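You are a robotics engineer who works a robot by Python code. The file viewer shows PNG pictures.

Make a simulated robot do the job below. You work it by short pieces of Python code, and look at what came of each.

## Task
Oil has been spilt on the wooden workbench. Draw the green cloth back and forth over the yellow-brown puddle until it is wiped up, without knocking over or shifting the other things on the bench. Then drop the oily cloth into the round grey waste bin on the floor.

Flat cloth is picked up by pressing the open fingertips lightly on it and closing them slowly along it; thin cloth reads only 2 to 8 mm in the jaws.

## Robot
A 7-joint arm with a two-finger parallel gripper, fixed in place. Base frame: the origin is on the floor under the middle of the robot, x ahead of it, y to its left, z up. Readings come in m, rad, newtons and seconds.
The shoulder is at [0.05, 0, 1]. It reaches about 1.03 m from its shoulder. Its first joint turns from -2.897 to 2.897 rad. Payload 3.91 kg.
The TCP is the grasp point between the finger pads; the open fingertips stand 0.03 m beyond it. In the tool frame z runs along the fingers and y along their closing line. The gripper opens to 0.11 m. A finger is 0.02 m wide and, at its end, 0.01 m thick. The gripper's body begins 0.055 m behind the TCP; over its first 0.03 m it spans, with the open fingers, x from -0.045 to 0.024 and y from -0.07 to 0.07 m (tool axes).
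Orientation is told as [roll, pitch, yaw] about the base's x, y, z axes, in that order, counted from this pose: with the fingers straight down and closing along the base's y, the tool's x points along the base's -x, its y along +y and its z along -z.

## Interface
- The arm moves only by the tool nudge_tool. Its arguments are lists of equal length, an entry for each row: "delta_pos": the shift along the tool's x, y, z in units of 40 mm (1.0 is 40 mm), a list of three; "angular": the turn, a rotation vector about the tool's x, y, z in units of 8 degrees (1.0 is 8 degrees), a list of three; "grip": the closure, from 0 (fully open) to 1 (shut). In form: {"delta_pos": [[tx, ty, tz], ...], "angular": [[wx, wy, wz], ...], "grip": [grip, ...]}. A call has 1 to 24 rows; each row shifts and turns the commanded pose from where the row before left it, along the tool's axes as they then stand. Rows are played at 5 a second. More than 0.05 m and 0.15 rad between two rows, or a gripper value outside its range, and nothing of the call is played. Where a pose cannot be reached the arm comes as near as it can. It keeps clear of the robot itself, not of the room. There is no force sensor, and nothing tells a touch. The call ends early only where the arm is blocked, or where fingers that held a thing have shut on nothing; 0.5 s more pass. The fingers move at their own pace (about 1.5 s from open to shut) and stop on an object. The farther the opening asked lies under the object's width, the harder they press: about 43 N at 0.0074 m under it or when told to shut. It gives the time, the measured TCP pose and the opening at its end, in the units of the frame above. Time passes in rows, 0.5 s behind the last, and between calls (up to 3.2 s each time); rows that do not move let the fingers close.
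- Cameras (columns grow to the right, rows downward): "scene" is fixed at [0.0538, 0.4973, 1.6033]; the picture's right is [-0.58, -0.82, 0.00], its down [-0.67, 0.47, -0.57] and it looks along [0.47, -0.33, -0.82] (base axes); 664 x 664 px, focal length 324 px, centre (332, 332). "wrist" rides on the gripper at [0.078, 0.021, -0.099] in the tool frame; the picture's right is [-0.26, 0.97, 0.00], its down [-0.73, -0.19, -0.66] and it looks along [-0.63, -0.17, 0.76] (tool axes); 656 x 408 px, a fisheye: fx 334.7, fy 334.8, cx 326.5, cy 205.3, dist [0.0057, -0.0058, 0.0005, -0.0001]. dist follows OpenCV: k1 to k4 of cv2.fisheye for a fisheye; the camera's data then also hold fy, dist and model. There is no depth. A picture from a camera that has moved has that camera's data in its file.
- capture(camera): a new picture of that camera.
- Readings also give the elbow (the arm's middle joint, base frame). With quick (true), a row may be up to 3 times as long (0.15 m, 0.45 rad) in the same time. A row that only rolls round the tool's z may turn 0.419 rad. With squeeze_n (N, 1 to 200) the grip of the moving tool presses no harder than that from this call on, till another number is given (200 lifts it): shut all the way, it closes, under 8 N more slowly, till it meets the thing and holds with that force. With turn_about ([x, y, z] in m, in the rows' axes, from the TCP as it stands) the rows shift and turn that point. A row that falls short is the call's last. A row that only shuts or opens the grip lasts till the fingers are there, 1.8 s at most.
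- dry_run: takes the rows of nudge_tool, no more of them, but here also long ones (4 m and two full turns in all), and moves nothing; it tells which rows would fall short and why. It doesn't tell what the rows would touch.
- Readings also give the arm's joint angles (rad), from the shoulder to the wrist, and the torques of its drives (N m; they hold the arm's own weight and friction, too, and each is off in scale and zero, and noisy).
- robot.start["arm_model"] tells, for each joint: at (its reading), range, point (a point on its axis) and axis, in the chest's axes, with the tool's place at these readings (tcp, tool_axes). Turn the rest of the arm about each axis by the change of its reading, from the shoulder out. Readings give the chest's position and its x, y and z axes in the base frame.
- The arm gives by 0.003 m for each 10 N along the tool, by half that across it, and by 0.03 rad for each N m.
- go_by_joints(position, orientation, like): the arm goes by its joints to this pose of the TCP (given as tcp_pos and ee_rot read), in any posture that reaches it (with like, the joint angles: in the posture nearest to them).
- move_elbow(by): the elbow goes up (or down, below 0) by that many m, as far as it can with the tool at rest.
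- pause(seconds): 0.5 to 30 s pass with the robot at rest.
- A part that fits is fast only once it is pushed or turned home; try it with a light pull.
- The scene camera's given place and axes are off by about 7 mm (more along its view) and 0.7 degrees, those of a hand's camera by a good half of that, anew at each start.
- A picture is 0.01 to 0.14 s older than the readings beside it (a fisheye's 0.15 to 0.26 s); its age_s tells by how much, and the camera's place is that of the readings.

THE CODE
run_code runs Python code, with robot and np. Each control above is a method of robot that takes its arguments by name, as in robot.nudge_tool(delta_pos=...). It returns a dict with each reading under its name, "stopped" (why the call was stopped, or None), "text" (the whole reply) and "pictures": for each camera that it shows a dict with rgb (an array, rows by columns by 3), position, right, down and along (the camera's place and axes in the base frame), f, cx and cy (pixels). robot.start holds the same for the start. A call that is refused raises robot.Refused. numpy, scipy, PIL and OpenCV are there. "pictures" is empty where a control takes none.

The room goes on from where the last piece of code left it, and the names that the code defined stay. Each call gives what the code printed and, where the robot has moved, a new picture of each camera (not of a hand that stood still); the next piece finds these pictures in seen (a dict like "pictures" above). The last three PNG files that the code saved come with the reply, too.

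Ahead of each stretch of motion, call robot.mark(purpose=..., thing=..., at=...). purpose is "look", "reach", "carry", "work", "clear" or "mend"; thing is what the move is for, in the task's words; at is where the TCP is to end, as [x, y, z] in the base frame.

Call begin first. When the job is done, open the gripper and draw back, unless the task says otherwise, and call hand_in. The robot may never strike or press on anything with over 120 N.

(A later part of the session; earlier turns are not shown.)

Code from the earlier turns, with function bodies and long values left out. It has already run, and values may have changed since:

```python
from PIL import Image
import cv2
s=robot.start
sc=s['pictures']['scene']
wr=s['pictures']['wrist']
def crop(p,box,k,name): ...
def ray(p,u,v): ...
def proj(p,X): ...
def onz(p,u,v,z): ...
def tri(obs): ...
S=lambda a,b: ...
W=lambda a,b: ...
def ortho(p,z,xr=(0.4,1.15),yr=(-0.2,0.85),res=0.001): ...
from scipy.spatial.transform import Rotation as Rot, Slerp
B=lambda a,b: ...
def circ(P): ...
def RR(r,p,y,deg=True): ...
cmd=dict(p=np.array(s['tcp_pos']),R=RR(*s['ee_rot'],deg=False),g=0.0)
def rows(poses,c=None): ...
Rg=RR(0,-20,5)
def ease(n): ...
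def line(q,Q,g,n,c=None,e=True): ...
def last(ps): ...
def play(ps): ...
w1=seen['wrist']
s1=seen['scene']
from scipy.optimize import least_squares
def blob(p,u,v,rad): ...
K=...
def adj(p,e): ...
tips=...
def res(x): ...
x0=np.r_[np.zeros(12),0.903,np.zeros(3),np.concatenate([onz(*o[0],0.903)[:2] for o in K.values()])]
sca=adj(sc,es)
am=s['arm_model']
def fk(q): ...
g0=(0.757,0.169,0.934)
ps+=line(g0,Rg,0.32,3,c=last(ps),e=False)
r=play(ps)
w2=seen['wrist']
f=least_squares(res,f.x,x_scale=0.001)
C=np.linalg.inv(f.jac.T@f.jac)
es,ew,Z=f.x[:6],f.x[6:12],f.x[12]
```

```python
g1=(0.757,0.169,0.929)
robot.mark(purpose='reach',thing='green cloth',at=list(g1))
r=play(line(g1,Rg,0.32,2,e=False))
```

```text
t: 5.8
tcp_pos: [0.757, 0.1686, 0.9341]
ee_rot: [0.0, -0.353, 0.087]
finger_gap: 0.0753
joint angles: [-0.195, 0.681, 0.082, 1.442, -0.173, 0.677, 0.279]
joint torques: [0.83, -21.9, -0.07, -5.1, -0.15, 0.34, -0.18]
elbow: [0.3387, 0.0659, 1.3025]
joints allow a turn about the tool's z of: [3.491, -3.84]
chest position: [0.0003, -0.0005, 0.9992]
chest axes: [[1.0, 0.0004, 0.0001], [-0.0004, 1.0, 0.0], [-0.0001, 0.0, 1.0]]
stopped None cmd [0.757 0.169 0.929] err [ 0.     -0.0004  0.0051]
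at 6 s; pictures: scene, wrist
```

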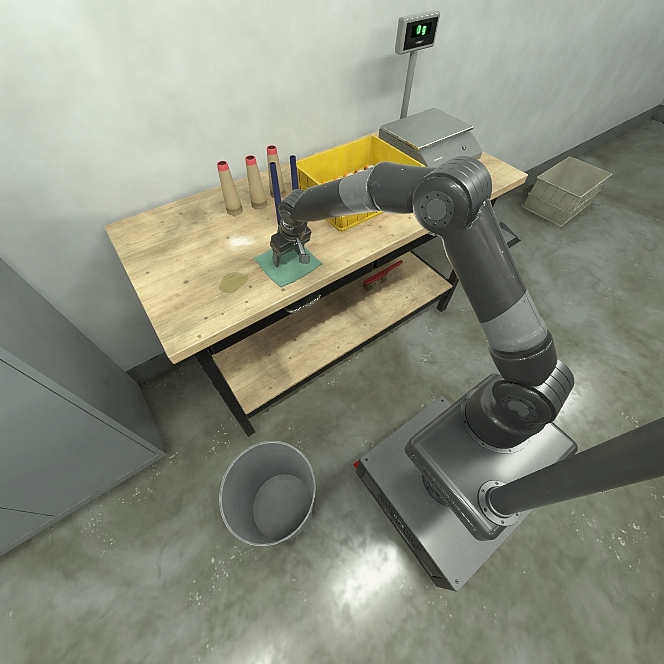

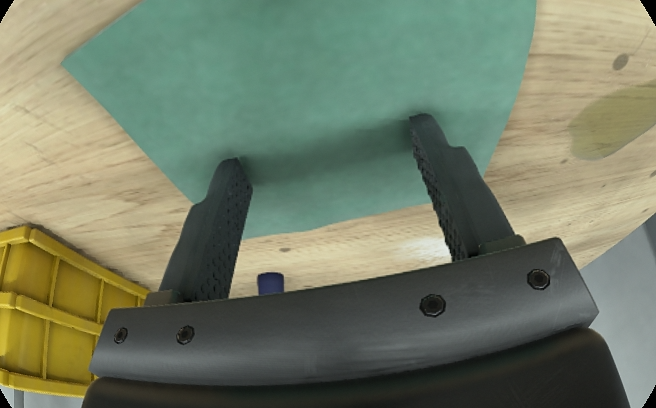

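```python
robot.mark(purpose='reach',thing='green cloth',at=list(g1))
ps=line(g1,Rg,1.0,14,e=False)
ps+=[ps[-1]]
r=play(ps)
```

```text
t: 12.0
tcp_pos: [0.7572, 0.1668, 0.9341]
ee_rot: [0.001, -0.351, 0.089]
finger_gap: 0.0073
joint angles: [-0.192, 0.681, 0.084, 1.44, -0.171, 0.679, 0.274]
joint torques: [-0.61, -21.18, 0.93, -5.62, 0.03, 0.04, -0.2]
elbow: [0.3372, 0.06, 1.3002]
joints allow a turn about the tool's z of: [3.491, -3.84]
chest position: [0.0003, -0.0005, 0.9992]
chest axes: [[1.0, 0.0004, 0.0002], [-0.0004, 1.0, 0.0], [-0.0002, 0.0, 1.0]]
stopped None cmd [0.757 0.169 0.929] err [ 0.0002 -0.0022  0.0051]
at 12 s; pictures: scene, wrist
```

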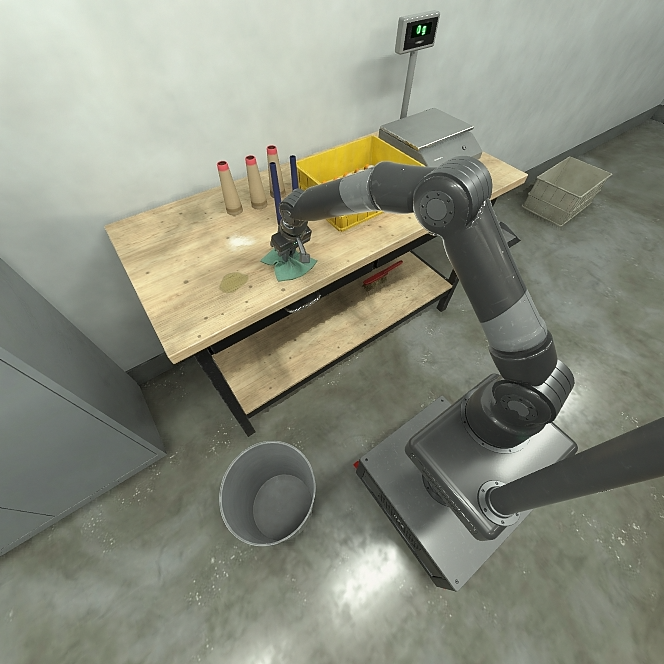

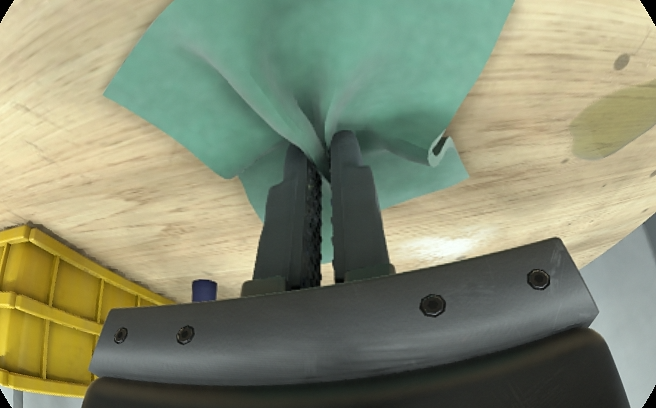

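```python
crop(seen['wrist'],(180,50,500,280),4,'a.png')
crop(seen['scene'],(210,215,335,305),9,'b.png')
Z=0.900
Image.fromarray(np.hstack([ortho(adj(seen['wrist'],ew),Z,xr=(0.6,1.0),yr=(0,0.55)),ortho(adj(seen['scene'],es),Z,xr=(0.6,1.0),yr=(0,0.55))])).save('c.png')
for n,(a,b) in dict(pl=(177,940),pr=(348,880),pt=(265,852),pb=(235,978),pc=(260,913)).items():
    print(n,onz(adj(sc,es),*S(a,b)[1:],Z))
```

```text
pl [0.7857 0.3917 0.9   ]
pr [0.7739 0.3038 0.9   ]
pt [0.8165 0.3294 0.9   ]
pb [0.7459 0.379  0.9   ]
pc [0.7787 0.3502 0.9   ]
at 12 s; pictures: a.png, b.png, c.png
```

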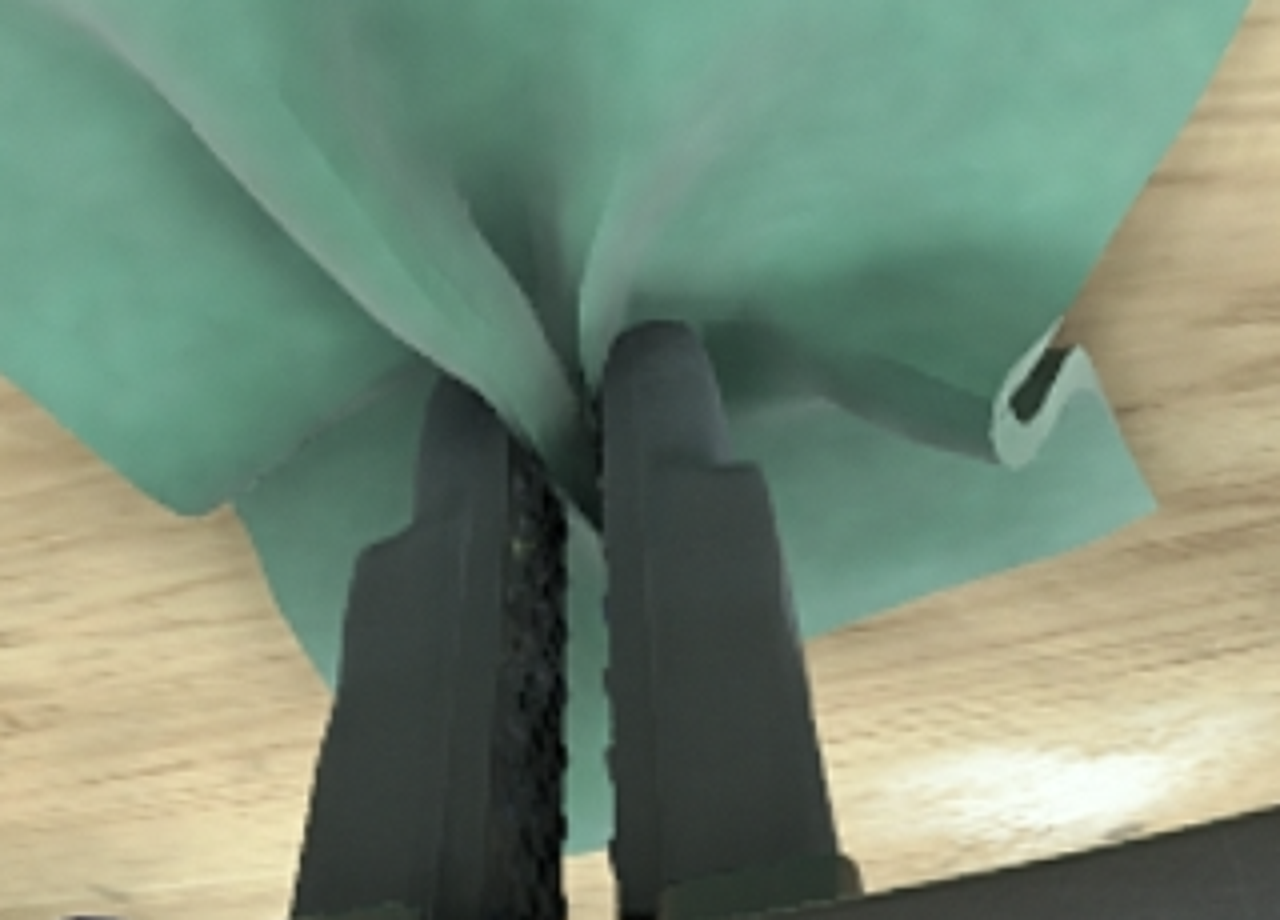

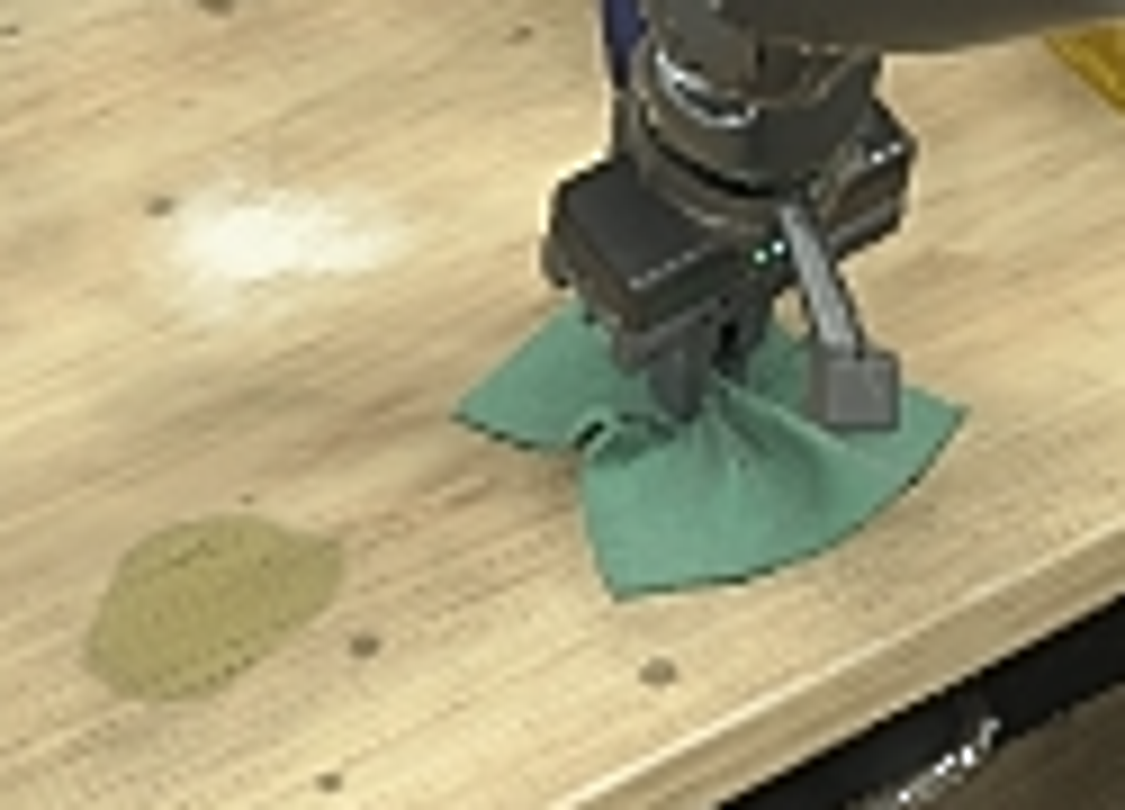

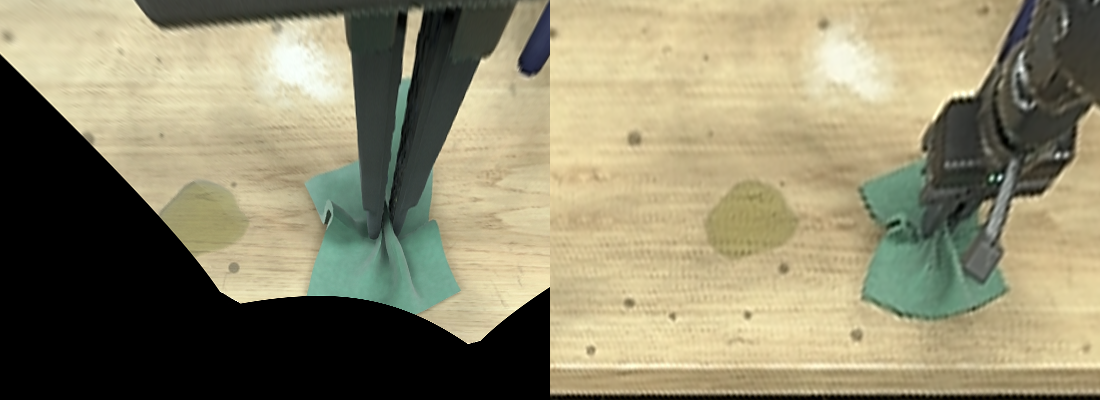

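```python
Rw=RR(0,-20,15);zw=0.9315
a=(0.777,0.275,zw)
robot.mark(purpose='work',thing='yellow-brown puddle',at=[0.778,0.27,zw])
p1=line((0.770,0.235,0.938),RR(0,-20,11),1,4,e=False)
p1=[(np.r_[p[:2],z],R,g) for (p,R,g),z in zip(p1,(0.937,0.939,0.939,0.937))]
p1[0]=(np.array([0.758,0.177,0.937]),p1[0][1],1)
p1[1]=(np.array([0.762,0.195,0.939]),p1[1][1],1)
p1[2]=(np.array([0.766,0.215,0.939]),p1[2][1],1)
p1+=line(a,Rw,1,2,c=last(p1),e=False)
p1+=line((0.779,0.41,zw),Rw,1,7,c=last(p1),e=False)
p1+=line((0.778,0.27,zw),Rw,1,8,c=last(p1))
print(robot.dry_run(**rows(p1))['text'])
r=play(p1)
def view():
    crop(seen['scene'],(180,215,305,325),8,'b.png')
    Image.fromarray(np.hstack([ortho(adj(seen['wrist'],ew),Z,xr=(0.6,1.0),yr=(0,0.6)),ortho(adj(seen['scene'],es),Z,xr=(0.6,1.0),yr=(0,0.6))])).save('c.png')
```

```text
every row is in reach
t: 16.6
tcp_pos: [0.7772, 0.2705, 0.936]
ee_rot: [0.0, -0.349, 0.258]
finger_gap: 0.0073
joint angles: [-0.295, 0.801, 0.124, 1.218, -0.182, 0.785, 0.216]
joint torques: [0.21, -27.38, 0.03, -7.97, -0.33, 0.1, -0.26]
elbow: [0.3615, 0.0997, 1.265]
joints allow a turn about the tool's z of: [3.316, -3.665]
chest position: [0.0004, -0.0005, 0.9992]
chest axes: [[1.0, 0.0004, 0.0], [-0.0004, 1.0, 0.0], [0.0, 0.0, 1.0]]
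stopped None cmd [0.778  0.27   0.9315] err [-0.0008  0.0005  0.0045]
at 17 s; pictures: scene, wrist
```

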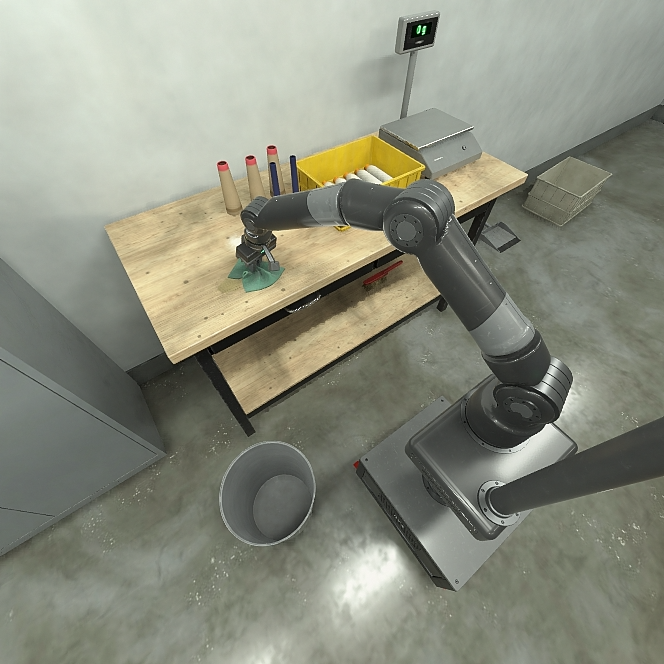

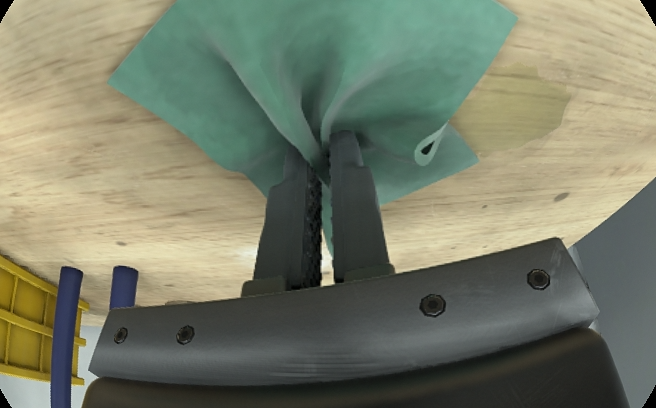

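```python
view();crop(seen['wrist'],(400,10,656,230),5,'a.png');w3=seen['wrist'];s3=seen['scene']
```

```text
at 17 s; pictures: b.png, c.png, a.png
```

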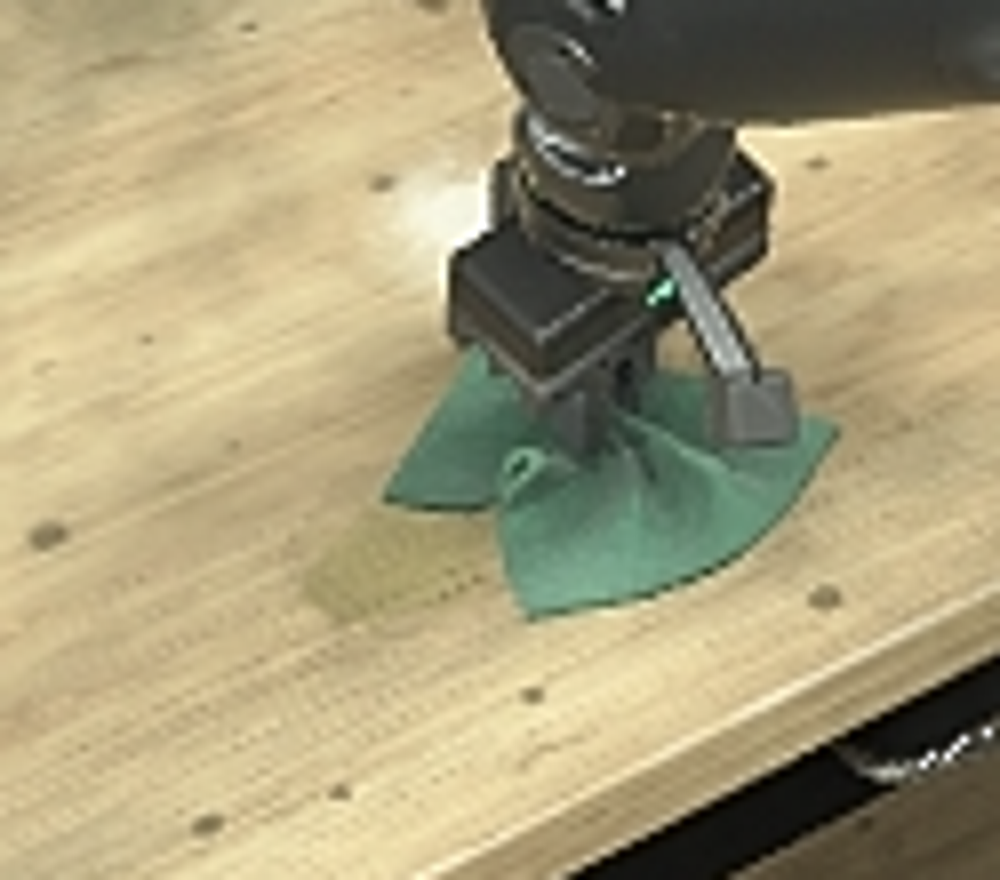

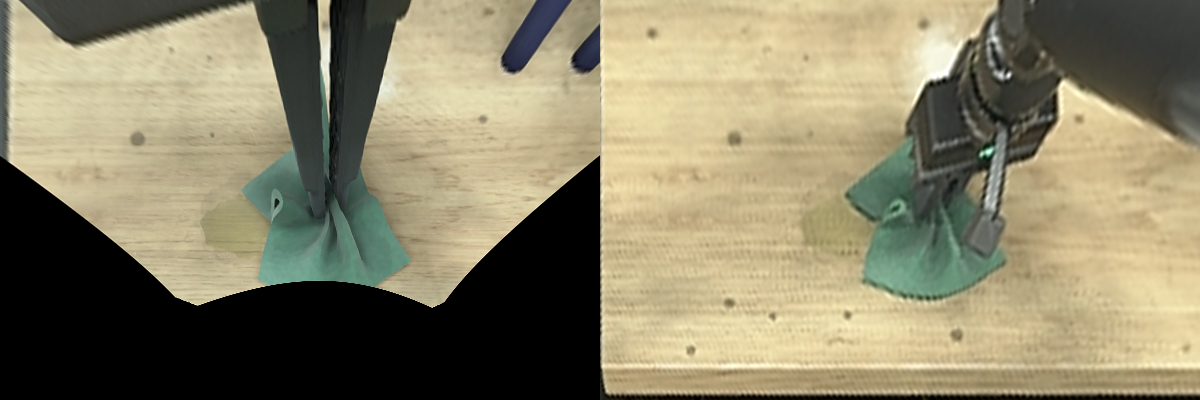

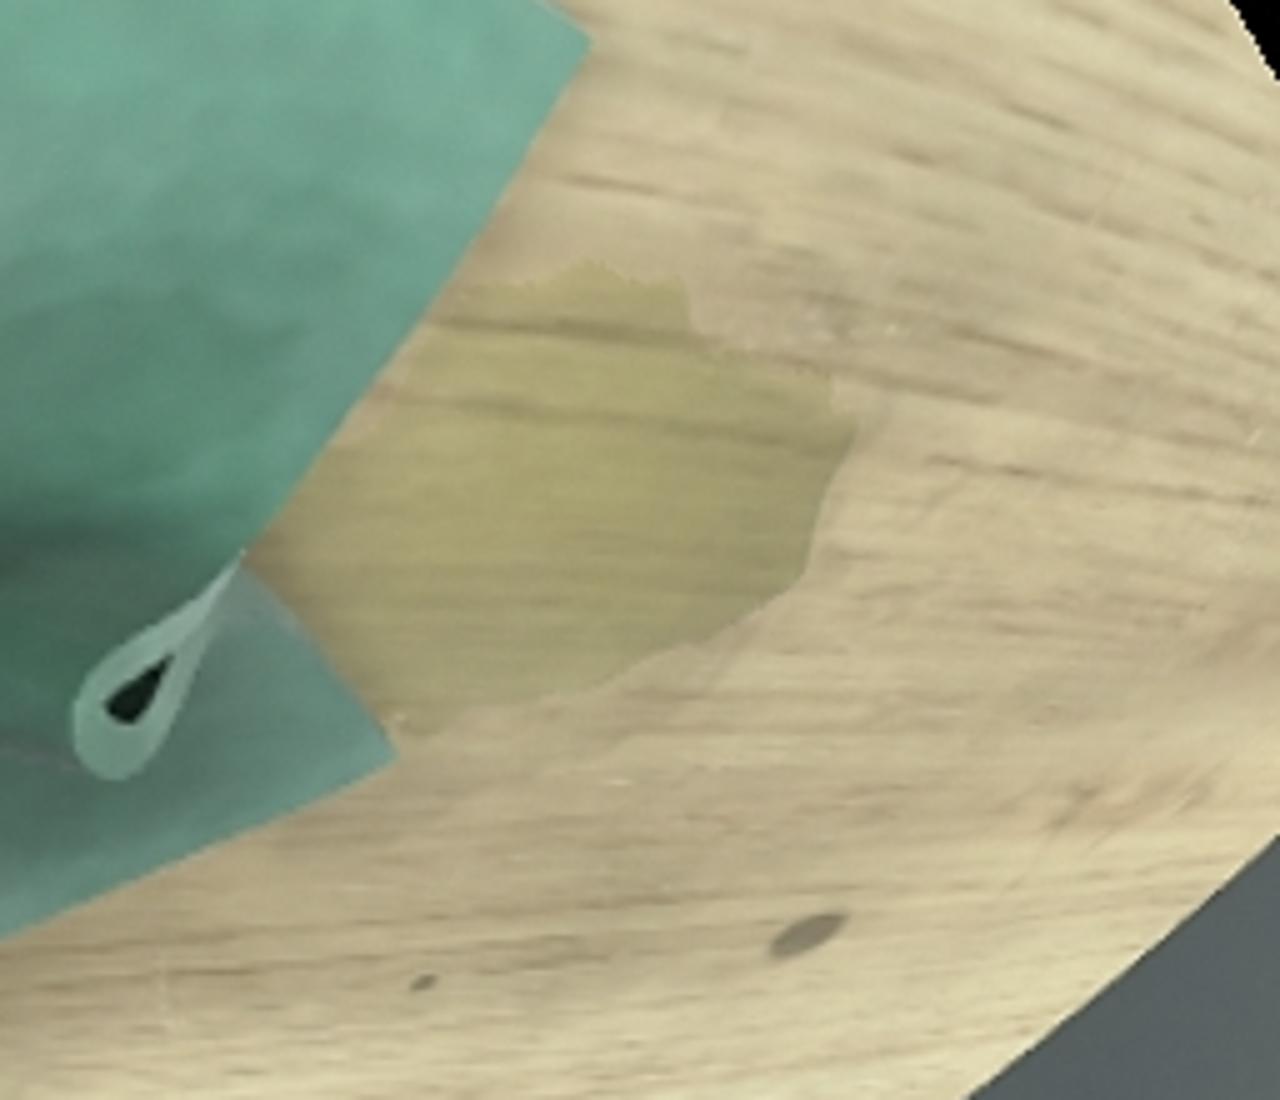

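```python
def strokes(pts,n=8):
    ps=[];c=cmd
    for x,y in pts:
        seg=line((x,y,zw),Rw,1,n,c=c)
        x0=c['p'][0]
        seg=[(np.array([x0+(x-x0)*min(1,(i+1)/3),p[1],p[2]]),R,g) for i,(p,R,g) in enumerate(seg)]
        ps+=seg;c=last(ps)
    return ps
ps=strokes([(0.764,0.42),(0.79,0.285),(0.775,0.43)])
d=robot.dry_run(**rows(ps))['text'];print(d)
if 'every row' in d:
    robot.mark(purpose='work',thing='yellow-brown puddle',at=ps[-1][0].tolist())
    r=play(ps)
```

```text
every row is in reach
t: 21.8
tcp_pos: [0.7731, 0.4295, 0.9343]
ee_rot: [-0.007, -0.348, 0.257]
finger_gap: 0.0073
joint angles: [-0.52, 1.012, 0.106, 0.813, -0.239, 0.997, 0.405]
joint torques: [-2.42, -27.84, 2.37, -6.56, 0.51, -0.3, -0.21]
elbow: [0.3764, 0.1891, 1.1916]
joints allow a turn about the tool's z of: [2.967, -3.665]
chest position: [0.0003, -0.0005, 0.9992]
chest axes: [[1.0, 0.0004, 0.0001], [-0.0004, 1.0, 0.0001], [-0.0001, -0.0001, 1.0]]
stopped None cmd [0.775  0.43   0.9315] err [-0.0019 -0.0005  0.0028]
at 22 s; pictures: scene, wrist
```

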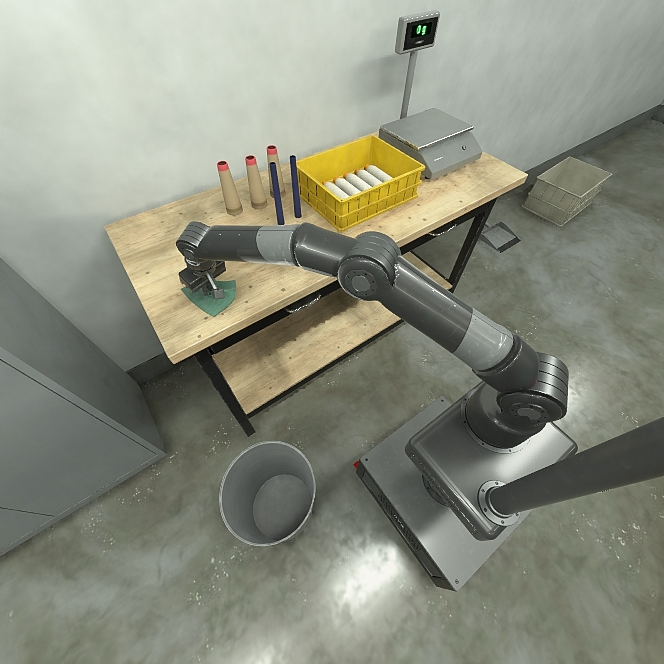

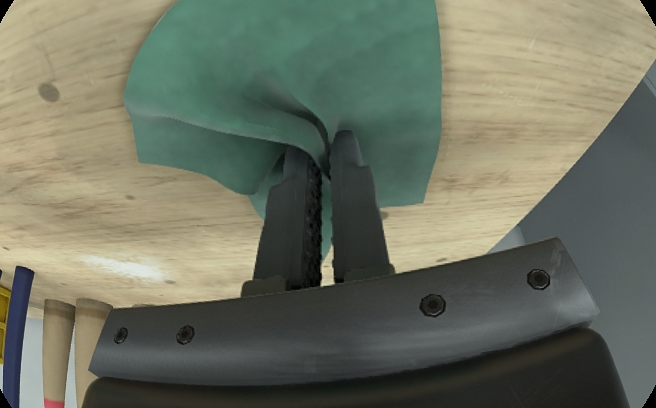

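```python
view();crop(seen['wrist'],(0,40,280,260),5,'a.png');w4=seen['wrist'];s4=seen['scene']
```

```text
at 22 s; pictures: b.png, c.png, a.png
```

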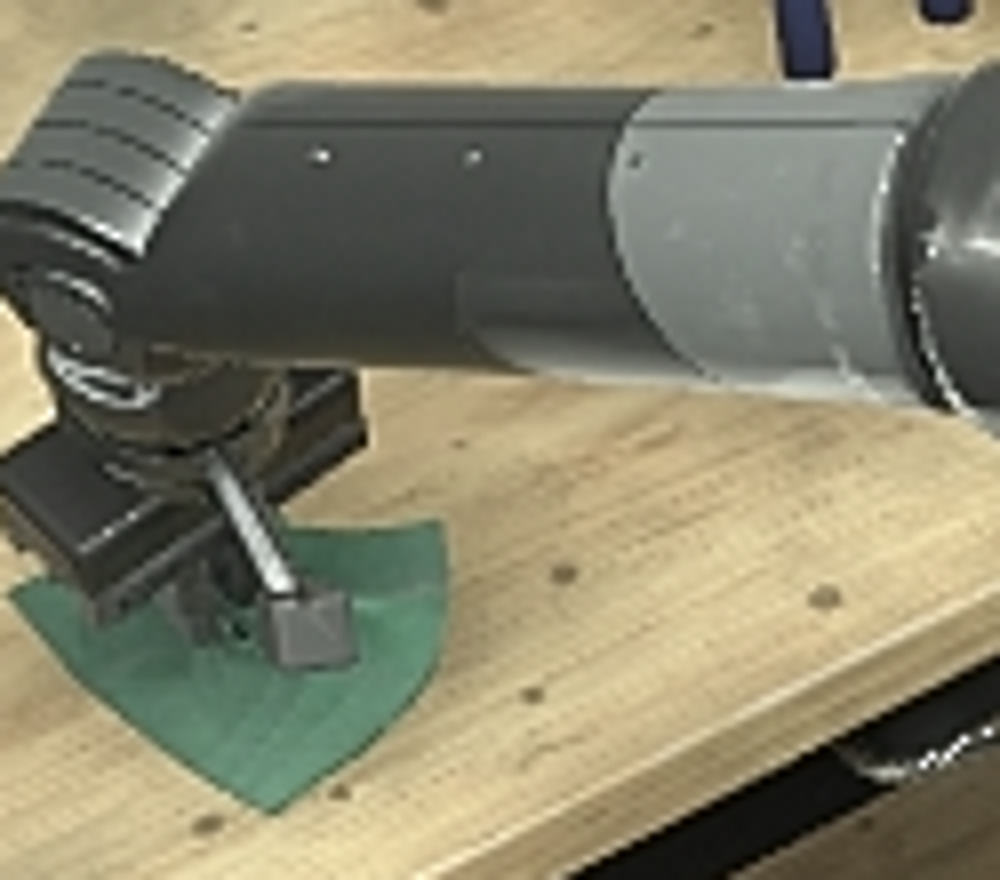

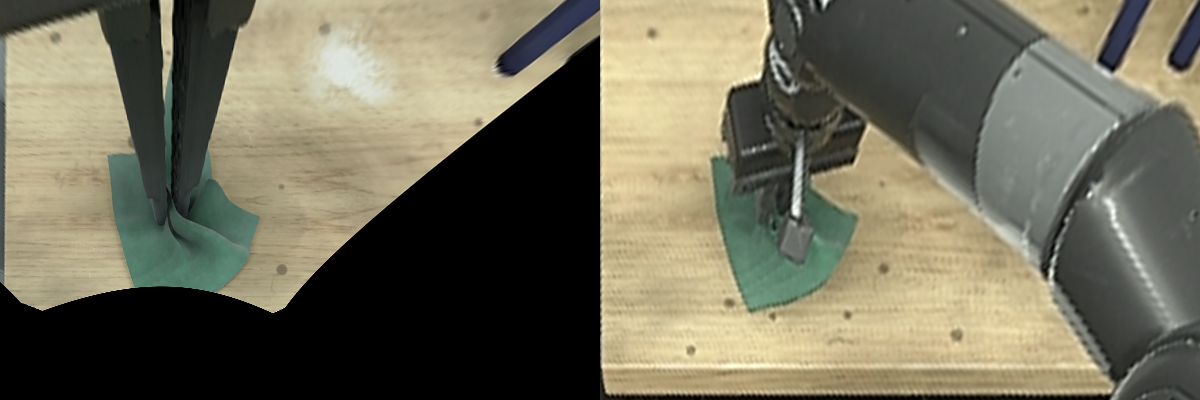

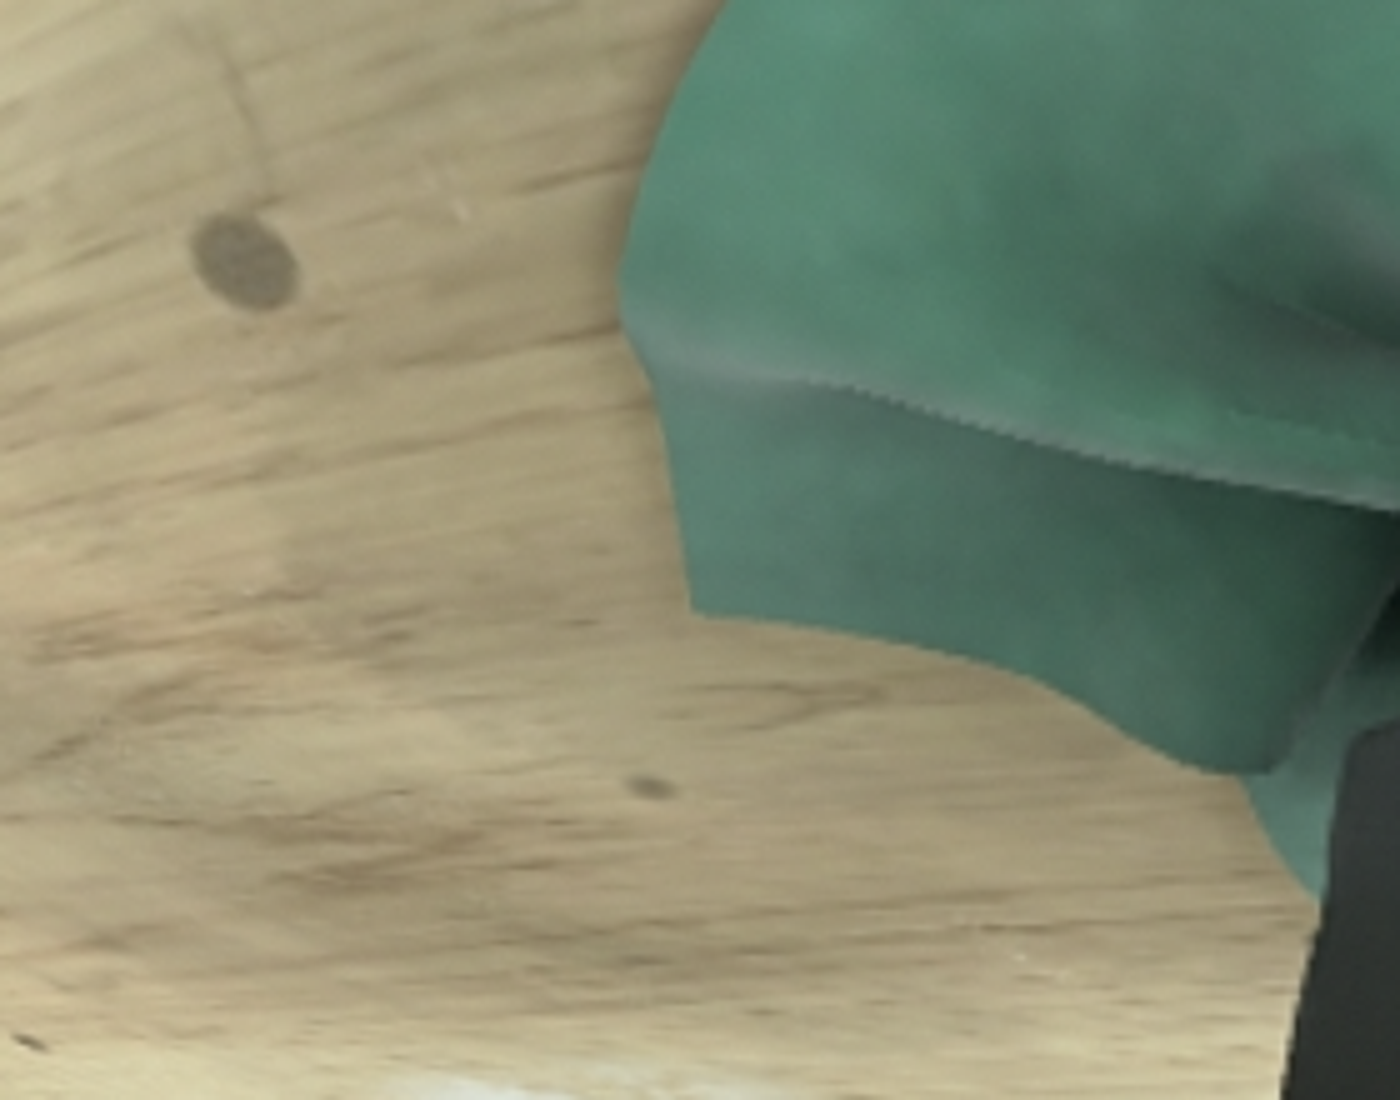

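```python
ps=strokes([(0.777,0.27)],n=9)
robot.mark(purpose='work',thing='yellow-brown puddle',at=ps[-1][0].tolist())
r=play(ps)
seen_now={c:robot.capture(camera=c)['pictures'][c] for c in('scene','wrist')}
w5=seen_now['wrist'];s5=seen_now['scene']
crop(w5,(400,10,656,230),5,'a.png');crop(s5,(160,215,305,335),7,'b.png')
```

```text
t: 24.1
tcp_pos: [0.7749, 0.2701, 0.9361]
ee_rot: [-0.003, -0.351, 0.255]
finger_gap: 0.0073
joint angles: [-0.288, 0.796, 0.138, 1.232, -0.195, 0.778, 0.229]
joint torques: [1.38, -26.04, -0.2, -6.45, -0.4, 0.2, -0.28]
elbow: [0.3631, 0.0996, 1.2662]
joints allow a turn about the tool's z of: [3.316, -3.665]
chest position: [0.0004, -0.0004, 0.9992]
chest axes: [[1.0, 0.0004, 0.0001], [-0.0004, 1.0, -0.0001], [-0.0001, 0.0001, 1.0]]
stopped None cmd [0.777  0.27   0.9315] err [-0.0021  0.0001  0.0046]
at 24 s; pictures: scene, wrist, a.png, b.png
```

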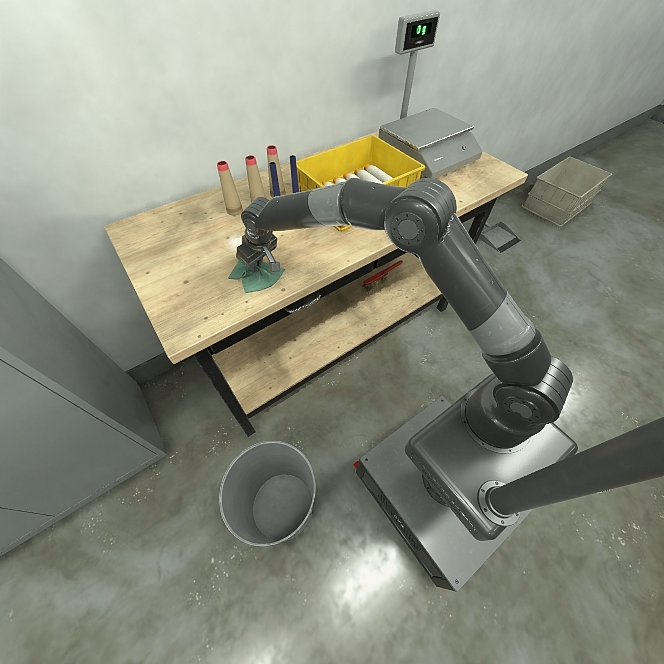

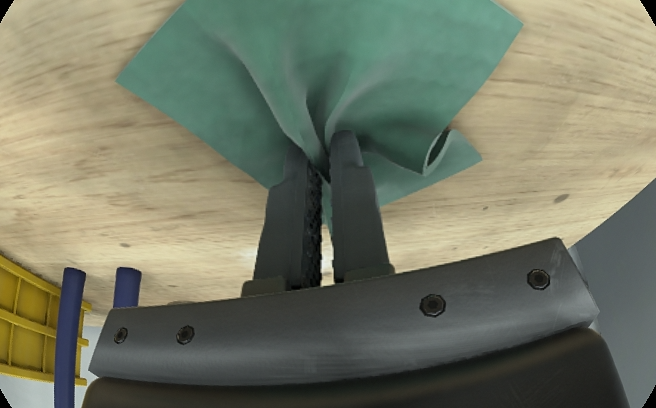

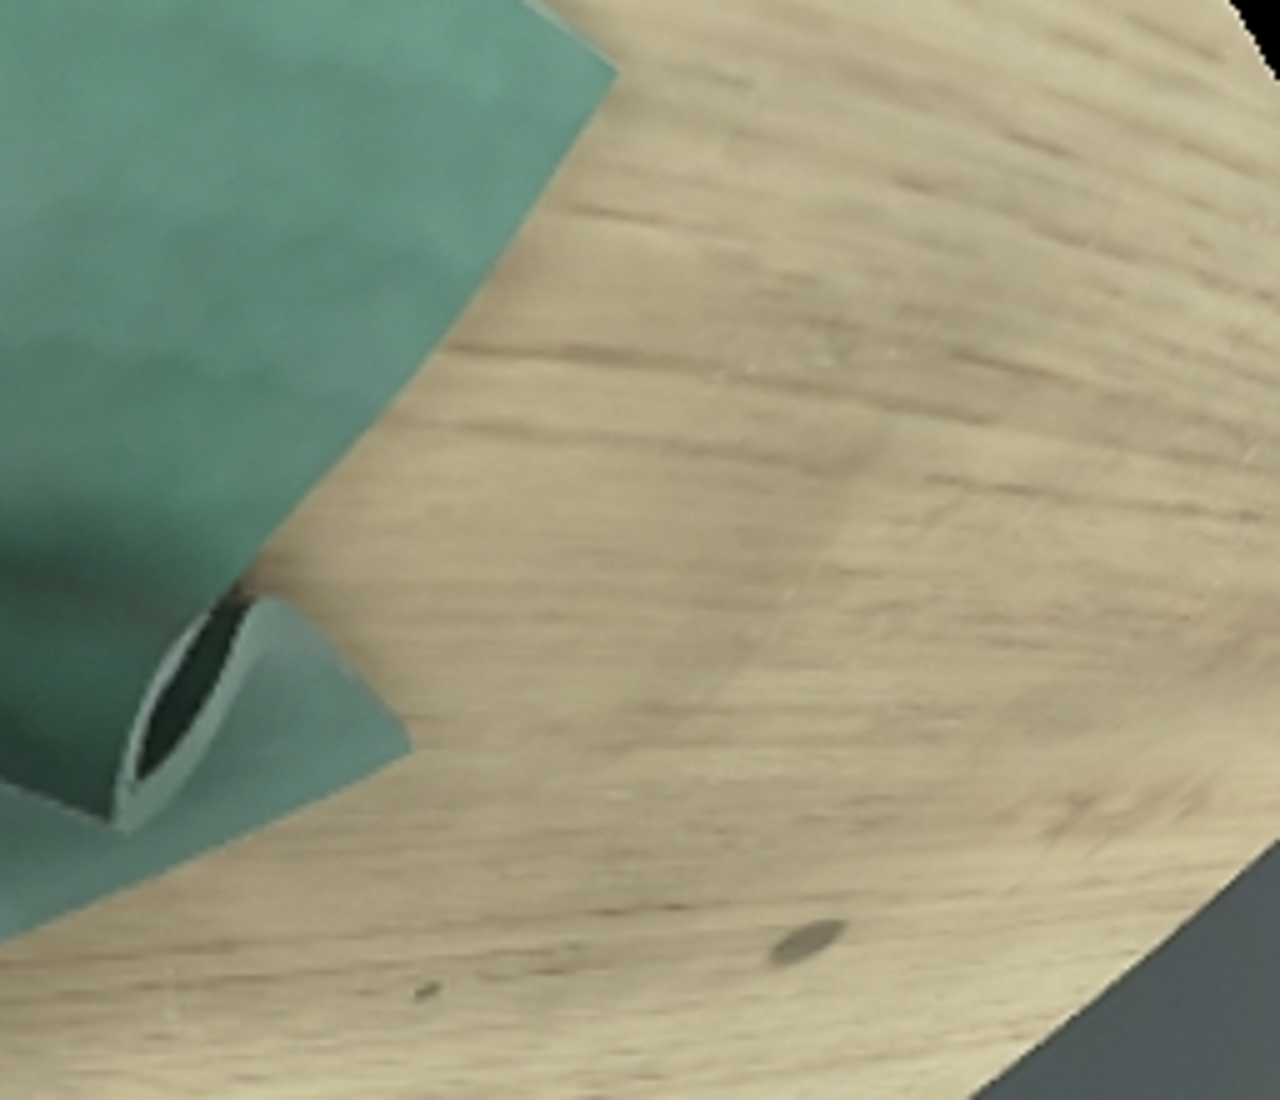

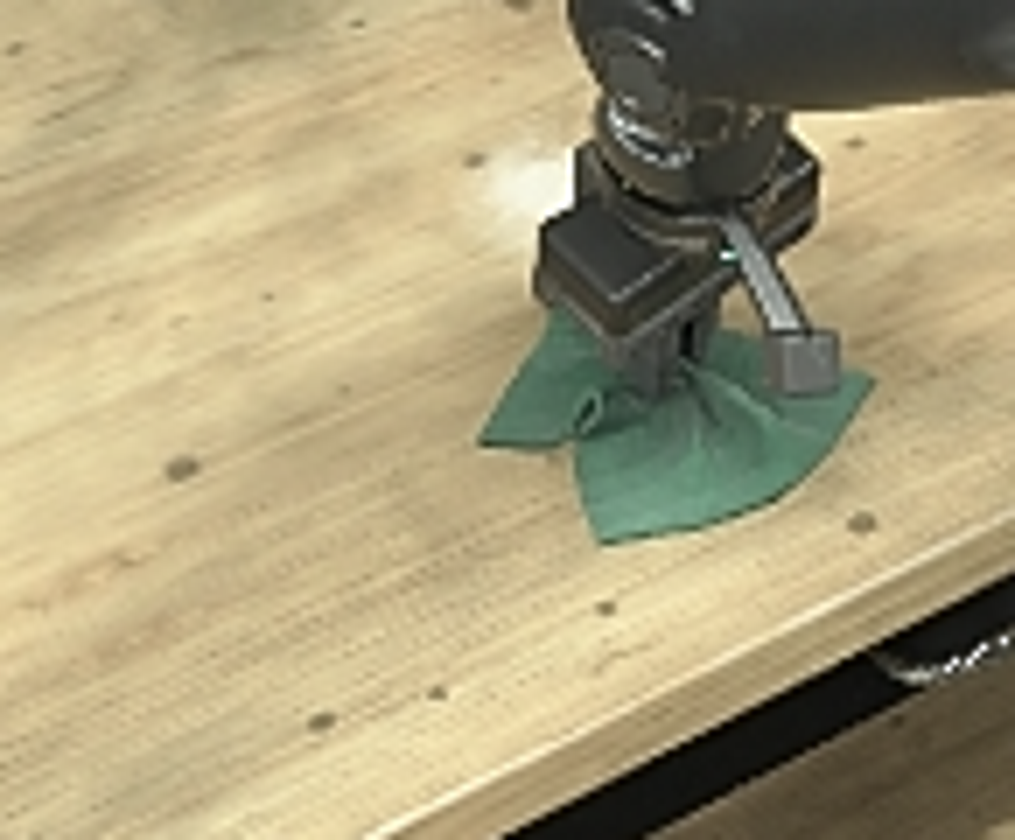

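```python
def bez(P,n,Q,g,c=None):
    c=c or cmd
    P=np.array([c['p']]+list(P));t=np.linspace(0,1,400)[:,None]
    from math import comb
    m=len(P)-1;Cv=sum(comb(m,i)*(1-t)**(m-i)*t**i*P[i] for i in range(m+1))
    L=np.r_[0,np.cumsum(np.linalg.norm(np.diff(Cv,axis=0),axis=1))]
    v=np.minimum(np.minimum(np.arange(1,n+1),np.arange(n,0,-1)),3.0);u=np.cumsum(v)/v.sum()
    sl=Slerp([0,1],Rot.from_matrix([c['R'],Q]))
    print('len',L[-1],'max step',L[-1]*3/v.sum())
    return [(np.array([np.interp(x*L[-1],L,Cv[:,k]) for k in range(3)]),sl(min(x,1)).as_matrix(),g) for x in u]
up=(0.715,0.285,1.07)
ps=bez([(0.775,0.27,1.04),up],7,RR(0,-12,20),1)
robot.mark(purpose='carry',thing='oily cloth',at=[0.334,0.566,0.54])
r=play(ps)
w6=robot.capture(camera='wrist')['pictures']['wrist'];s6=robot.capture(camera='scene')['pictures']['scene']
crop(s6,(160,205,305,335),7,'b.png')
Image.fromarray(np.hstack([ortho(adj(w6,ew),Z,xr=(0.62,0.92),yr=(0.15,0.55),res=0.0006),ortho(adj(s6,es),Z,xr=(0.62,0.92),yr=(0.15,0.55),res=0.0006)])).save('c.png')
```

```text
len 0.16078778365325247 max step 0.032157556730650495
t: 25.9
tcp_pos: [0.7127, 0.285, 1.0716]
ee_rot: [-0.001, -0.209, 0.344]
finger_gap: 0.0071
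joint angles: [-0.297, 0.635, 0.197, 1.15, -0.15, 1.159, 0.147]
joint torques: [-0.1, -27.06, 1.62, -9.63, 0.0, -0.12, -0.29]
elbow: [0.316, 0.0881, 1.3159]
joints allow a turn about the tool's z of: [3.142, -3.491]
chest position: [0.0005, -0.0004, 0.9992]
chest axes: [[1.0, 0.0004, -0.0001], [-0.0004, 1.0, -0.0001], [0.0001, 0.0001, 1.0]]
stopped None cmd [0.715 0.285 1.07 ] err [-0.0023  0.      0.0016]
at 26 s; pictures: scene, wrist, b.png, c.png
```

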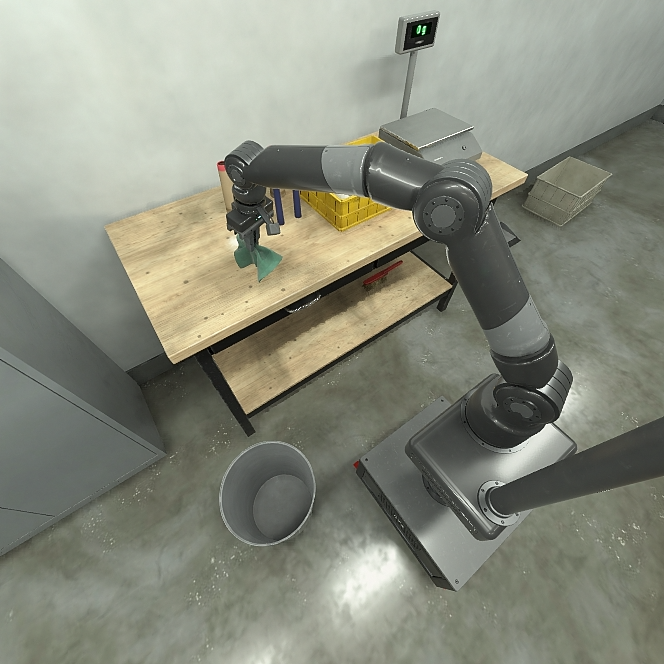

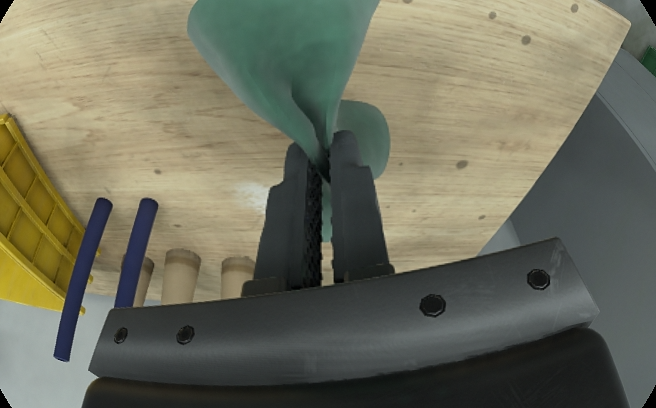

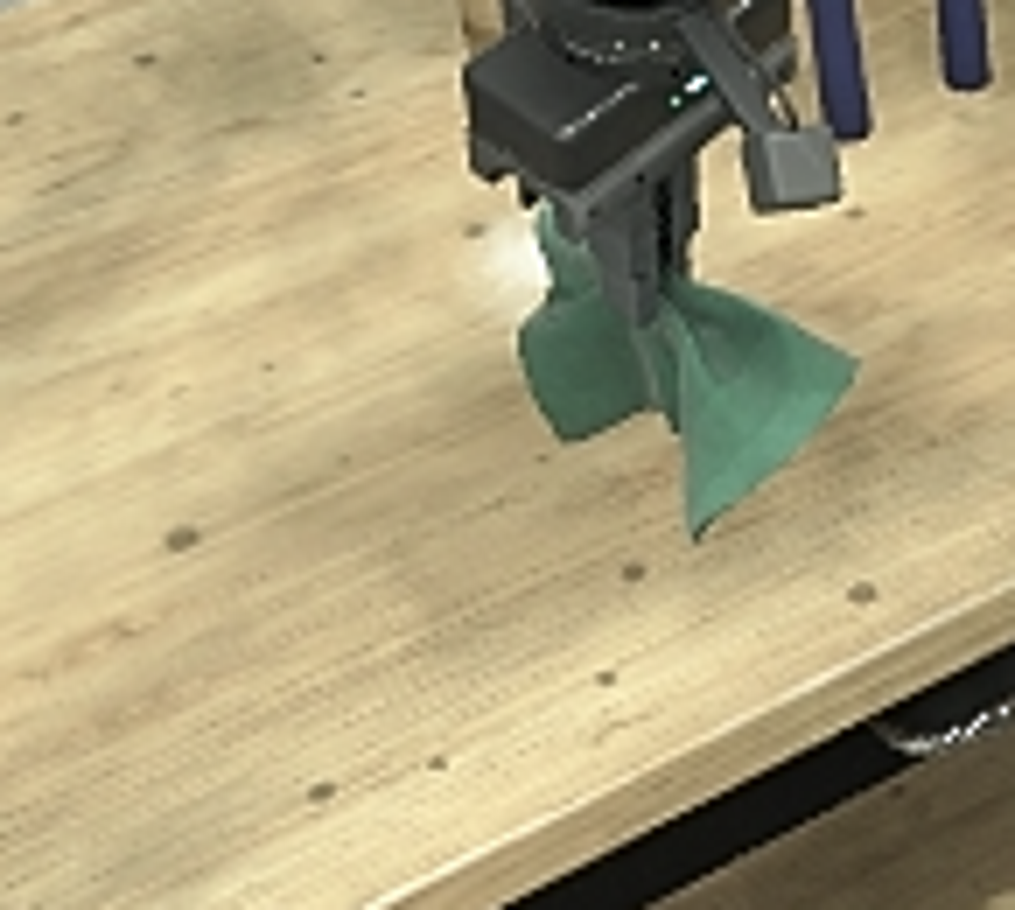

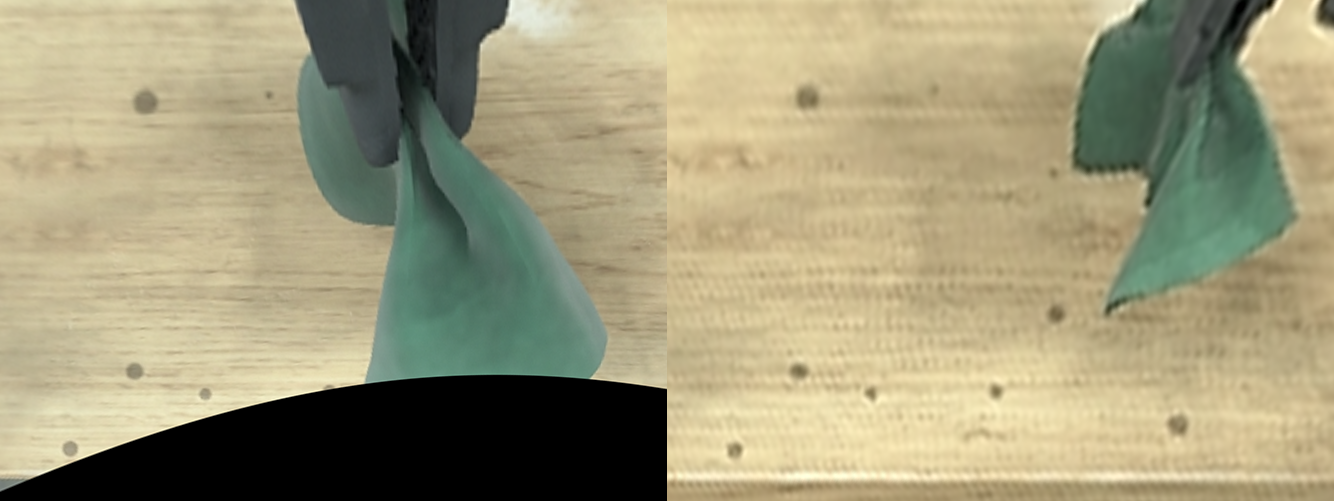

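```python
def avg(cam,n):
    ps=[robot.capture(camera=cam)['pictures'][cam] for i in range(n)]
    q=dict(ps[0]);q['rgb']=np.mean([np.asarray(p['rgb'],float) for p in ps],0);return q
s6a=avg('scene',4)
def o(p):
    im=ortho(adj(p,ew if p.get('model') else es),Z,xr=(0.69,0.89),yr=(0.26,0.48),res=0.0005).astype(float)
    ref=np.median(im[120:330,20:120].reshape(-1,3),0)
    return np.clip((im/ref-1)*3.0*128+165,0,255).astype(np.uint8)
Image.fromarray(np.vstack([np.hstack([o(w1),o(w3),o(w5)]),np.hstack([o(w6),o(sc),o(s6a)])])).save('a.png')
A=cv2.GaussianBlur((np.asarray(sc['rgb'],float)+np.asarray(s1['rgb'],float))/2,(0,0),0.8);Bq=cv2.GaussianBlur(s6a['rgb'],(0,0),0.8)
ra=(Bq/A)[245:325,180:290];ra/=np.median(ra[:,:25].reshape(-1,3),0)
Image.fromarray(np.clip((ra-1)*500+128,0,255).astype(np.uint8)).resize((990,720),Image.BICUBIC).save('b.png')
```

```text
at 27 s; pictures: a.png, b.png
```

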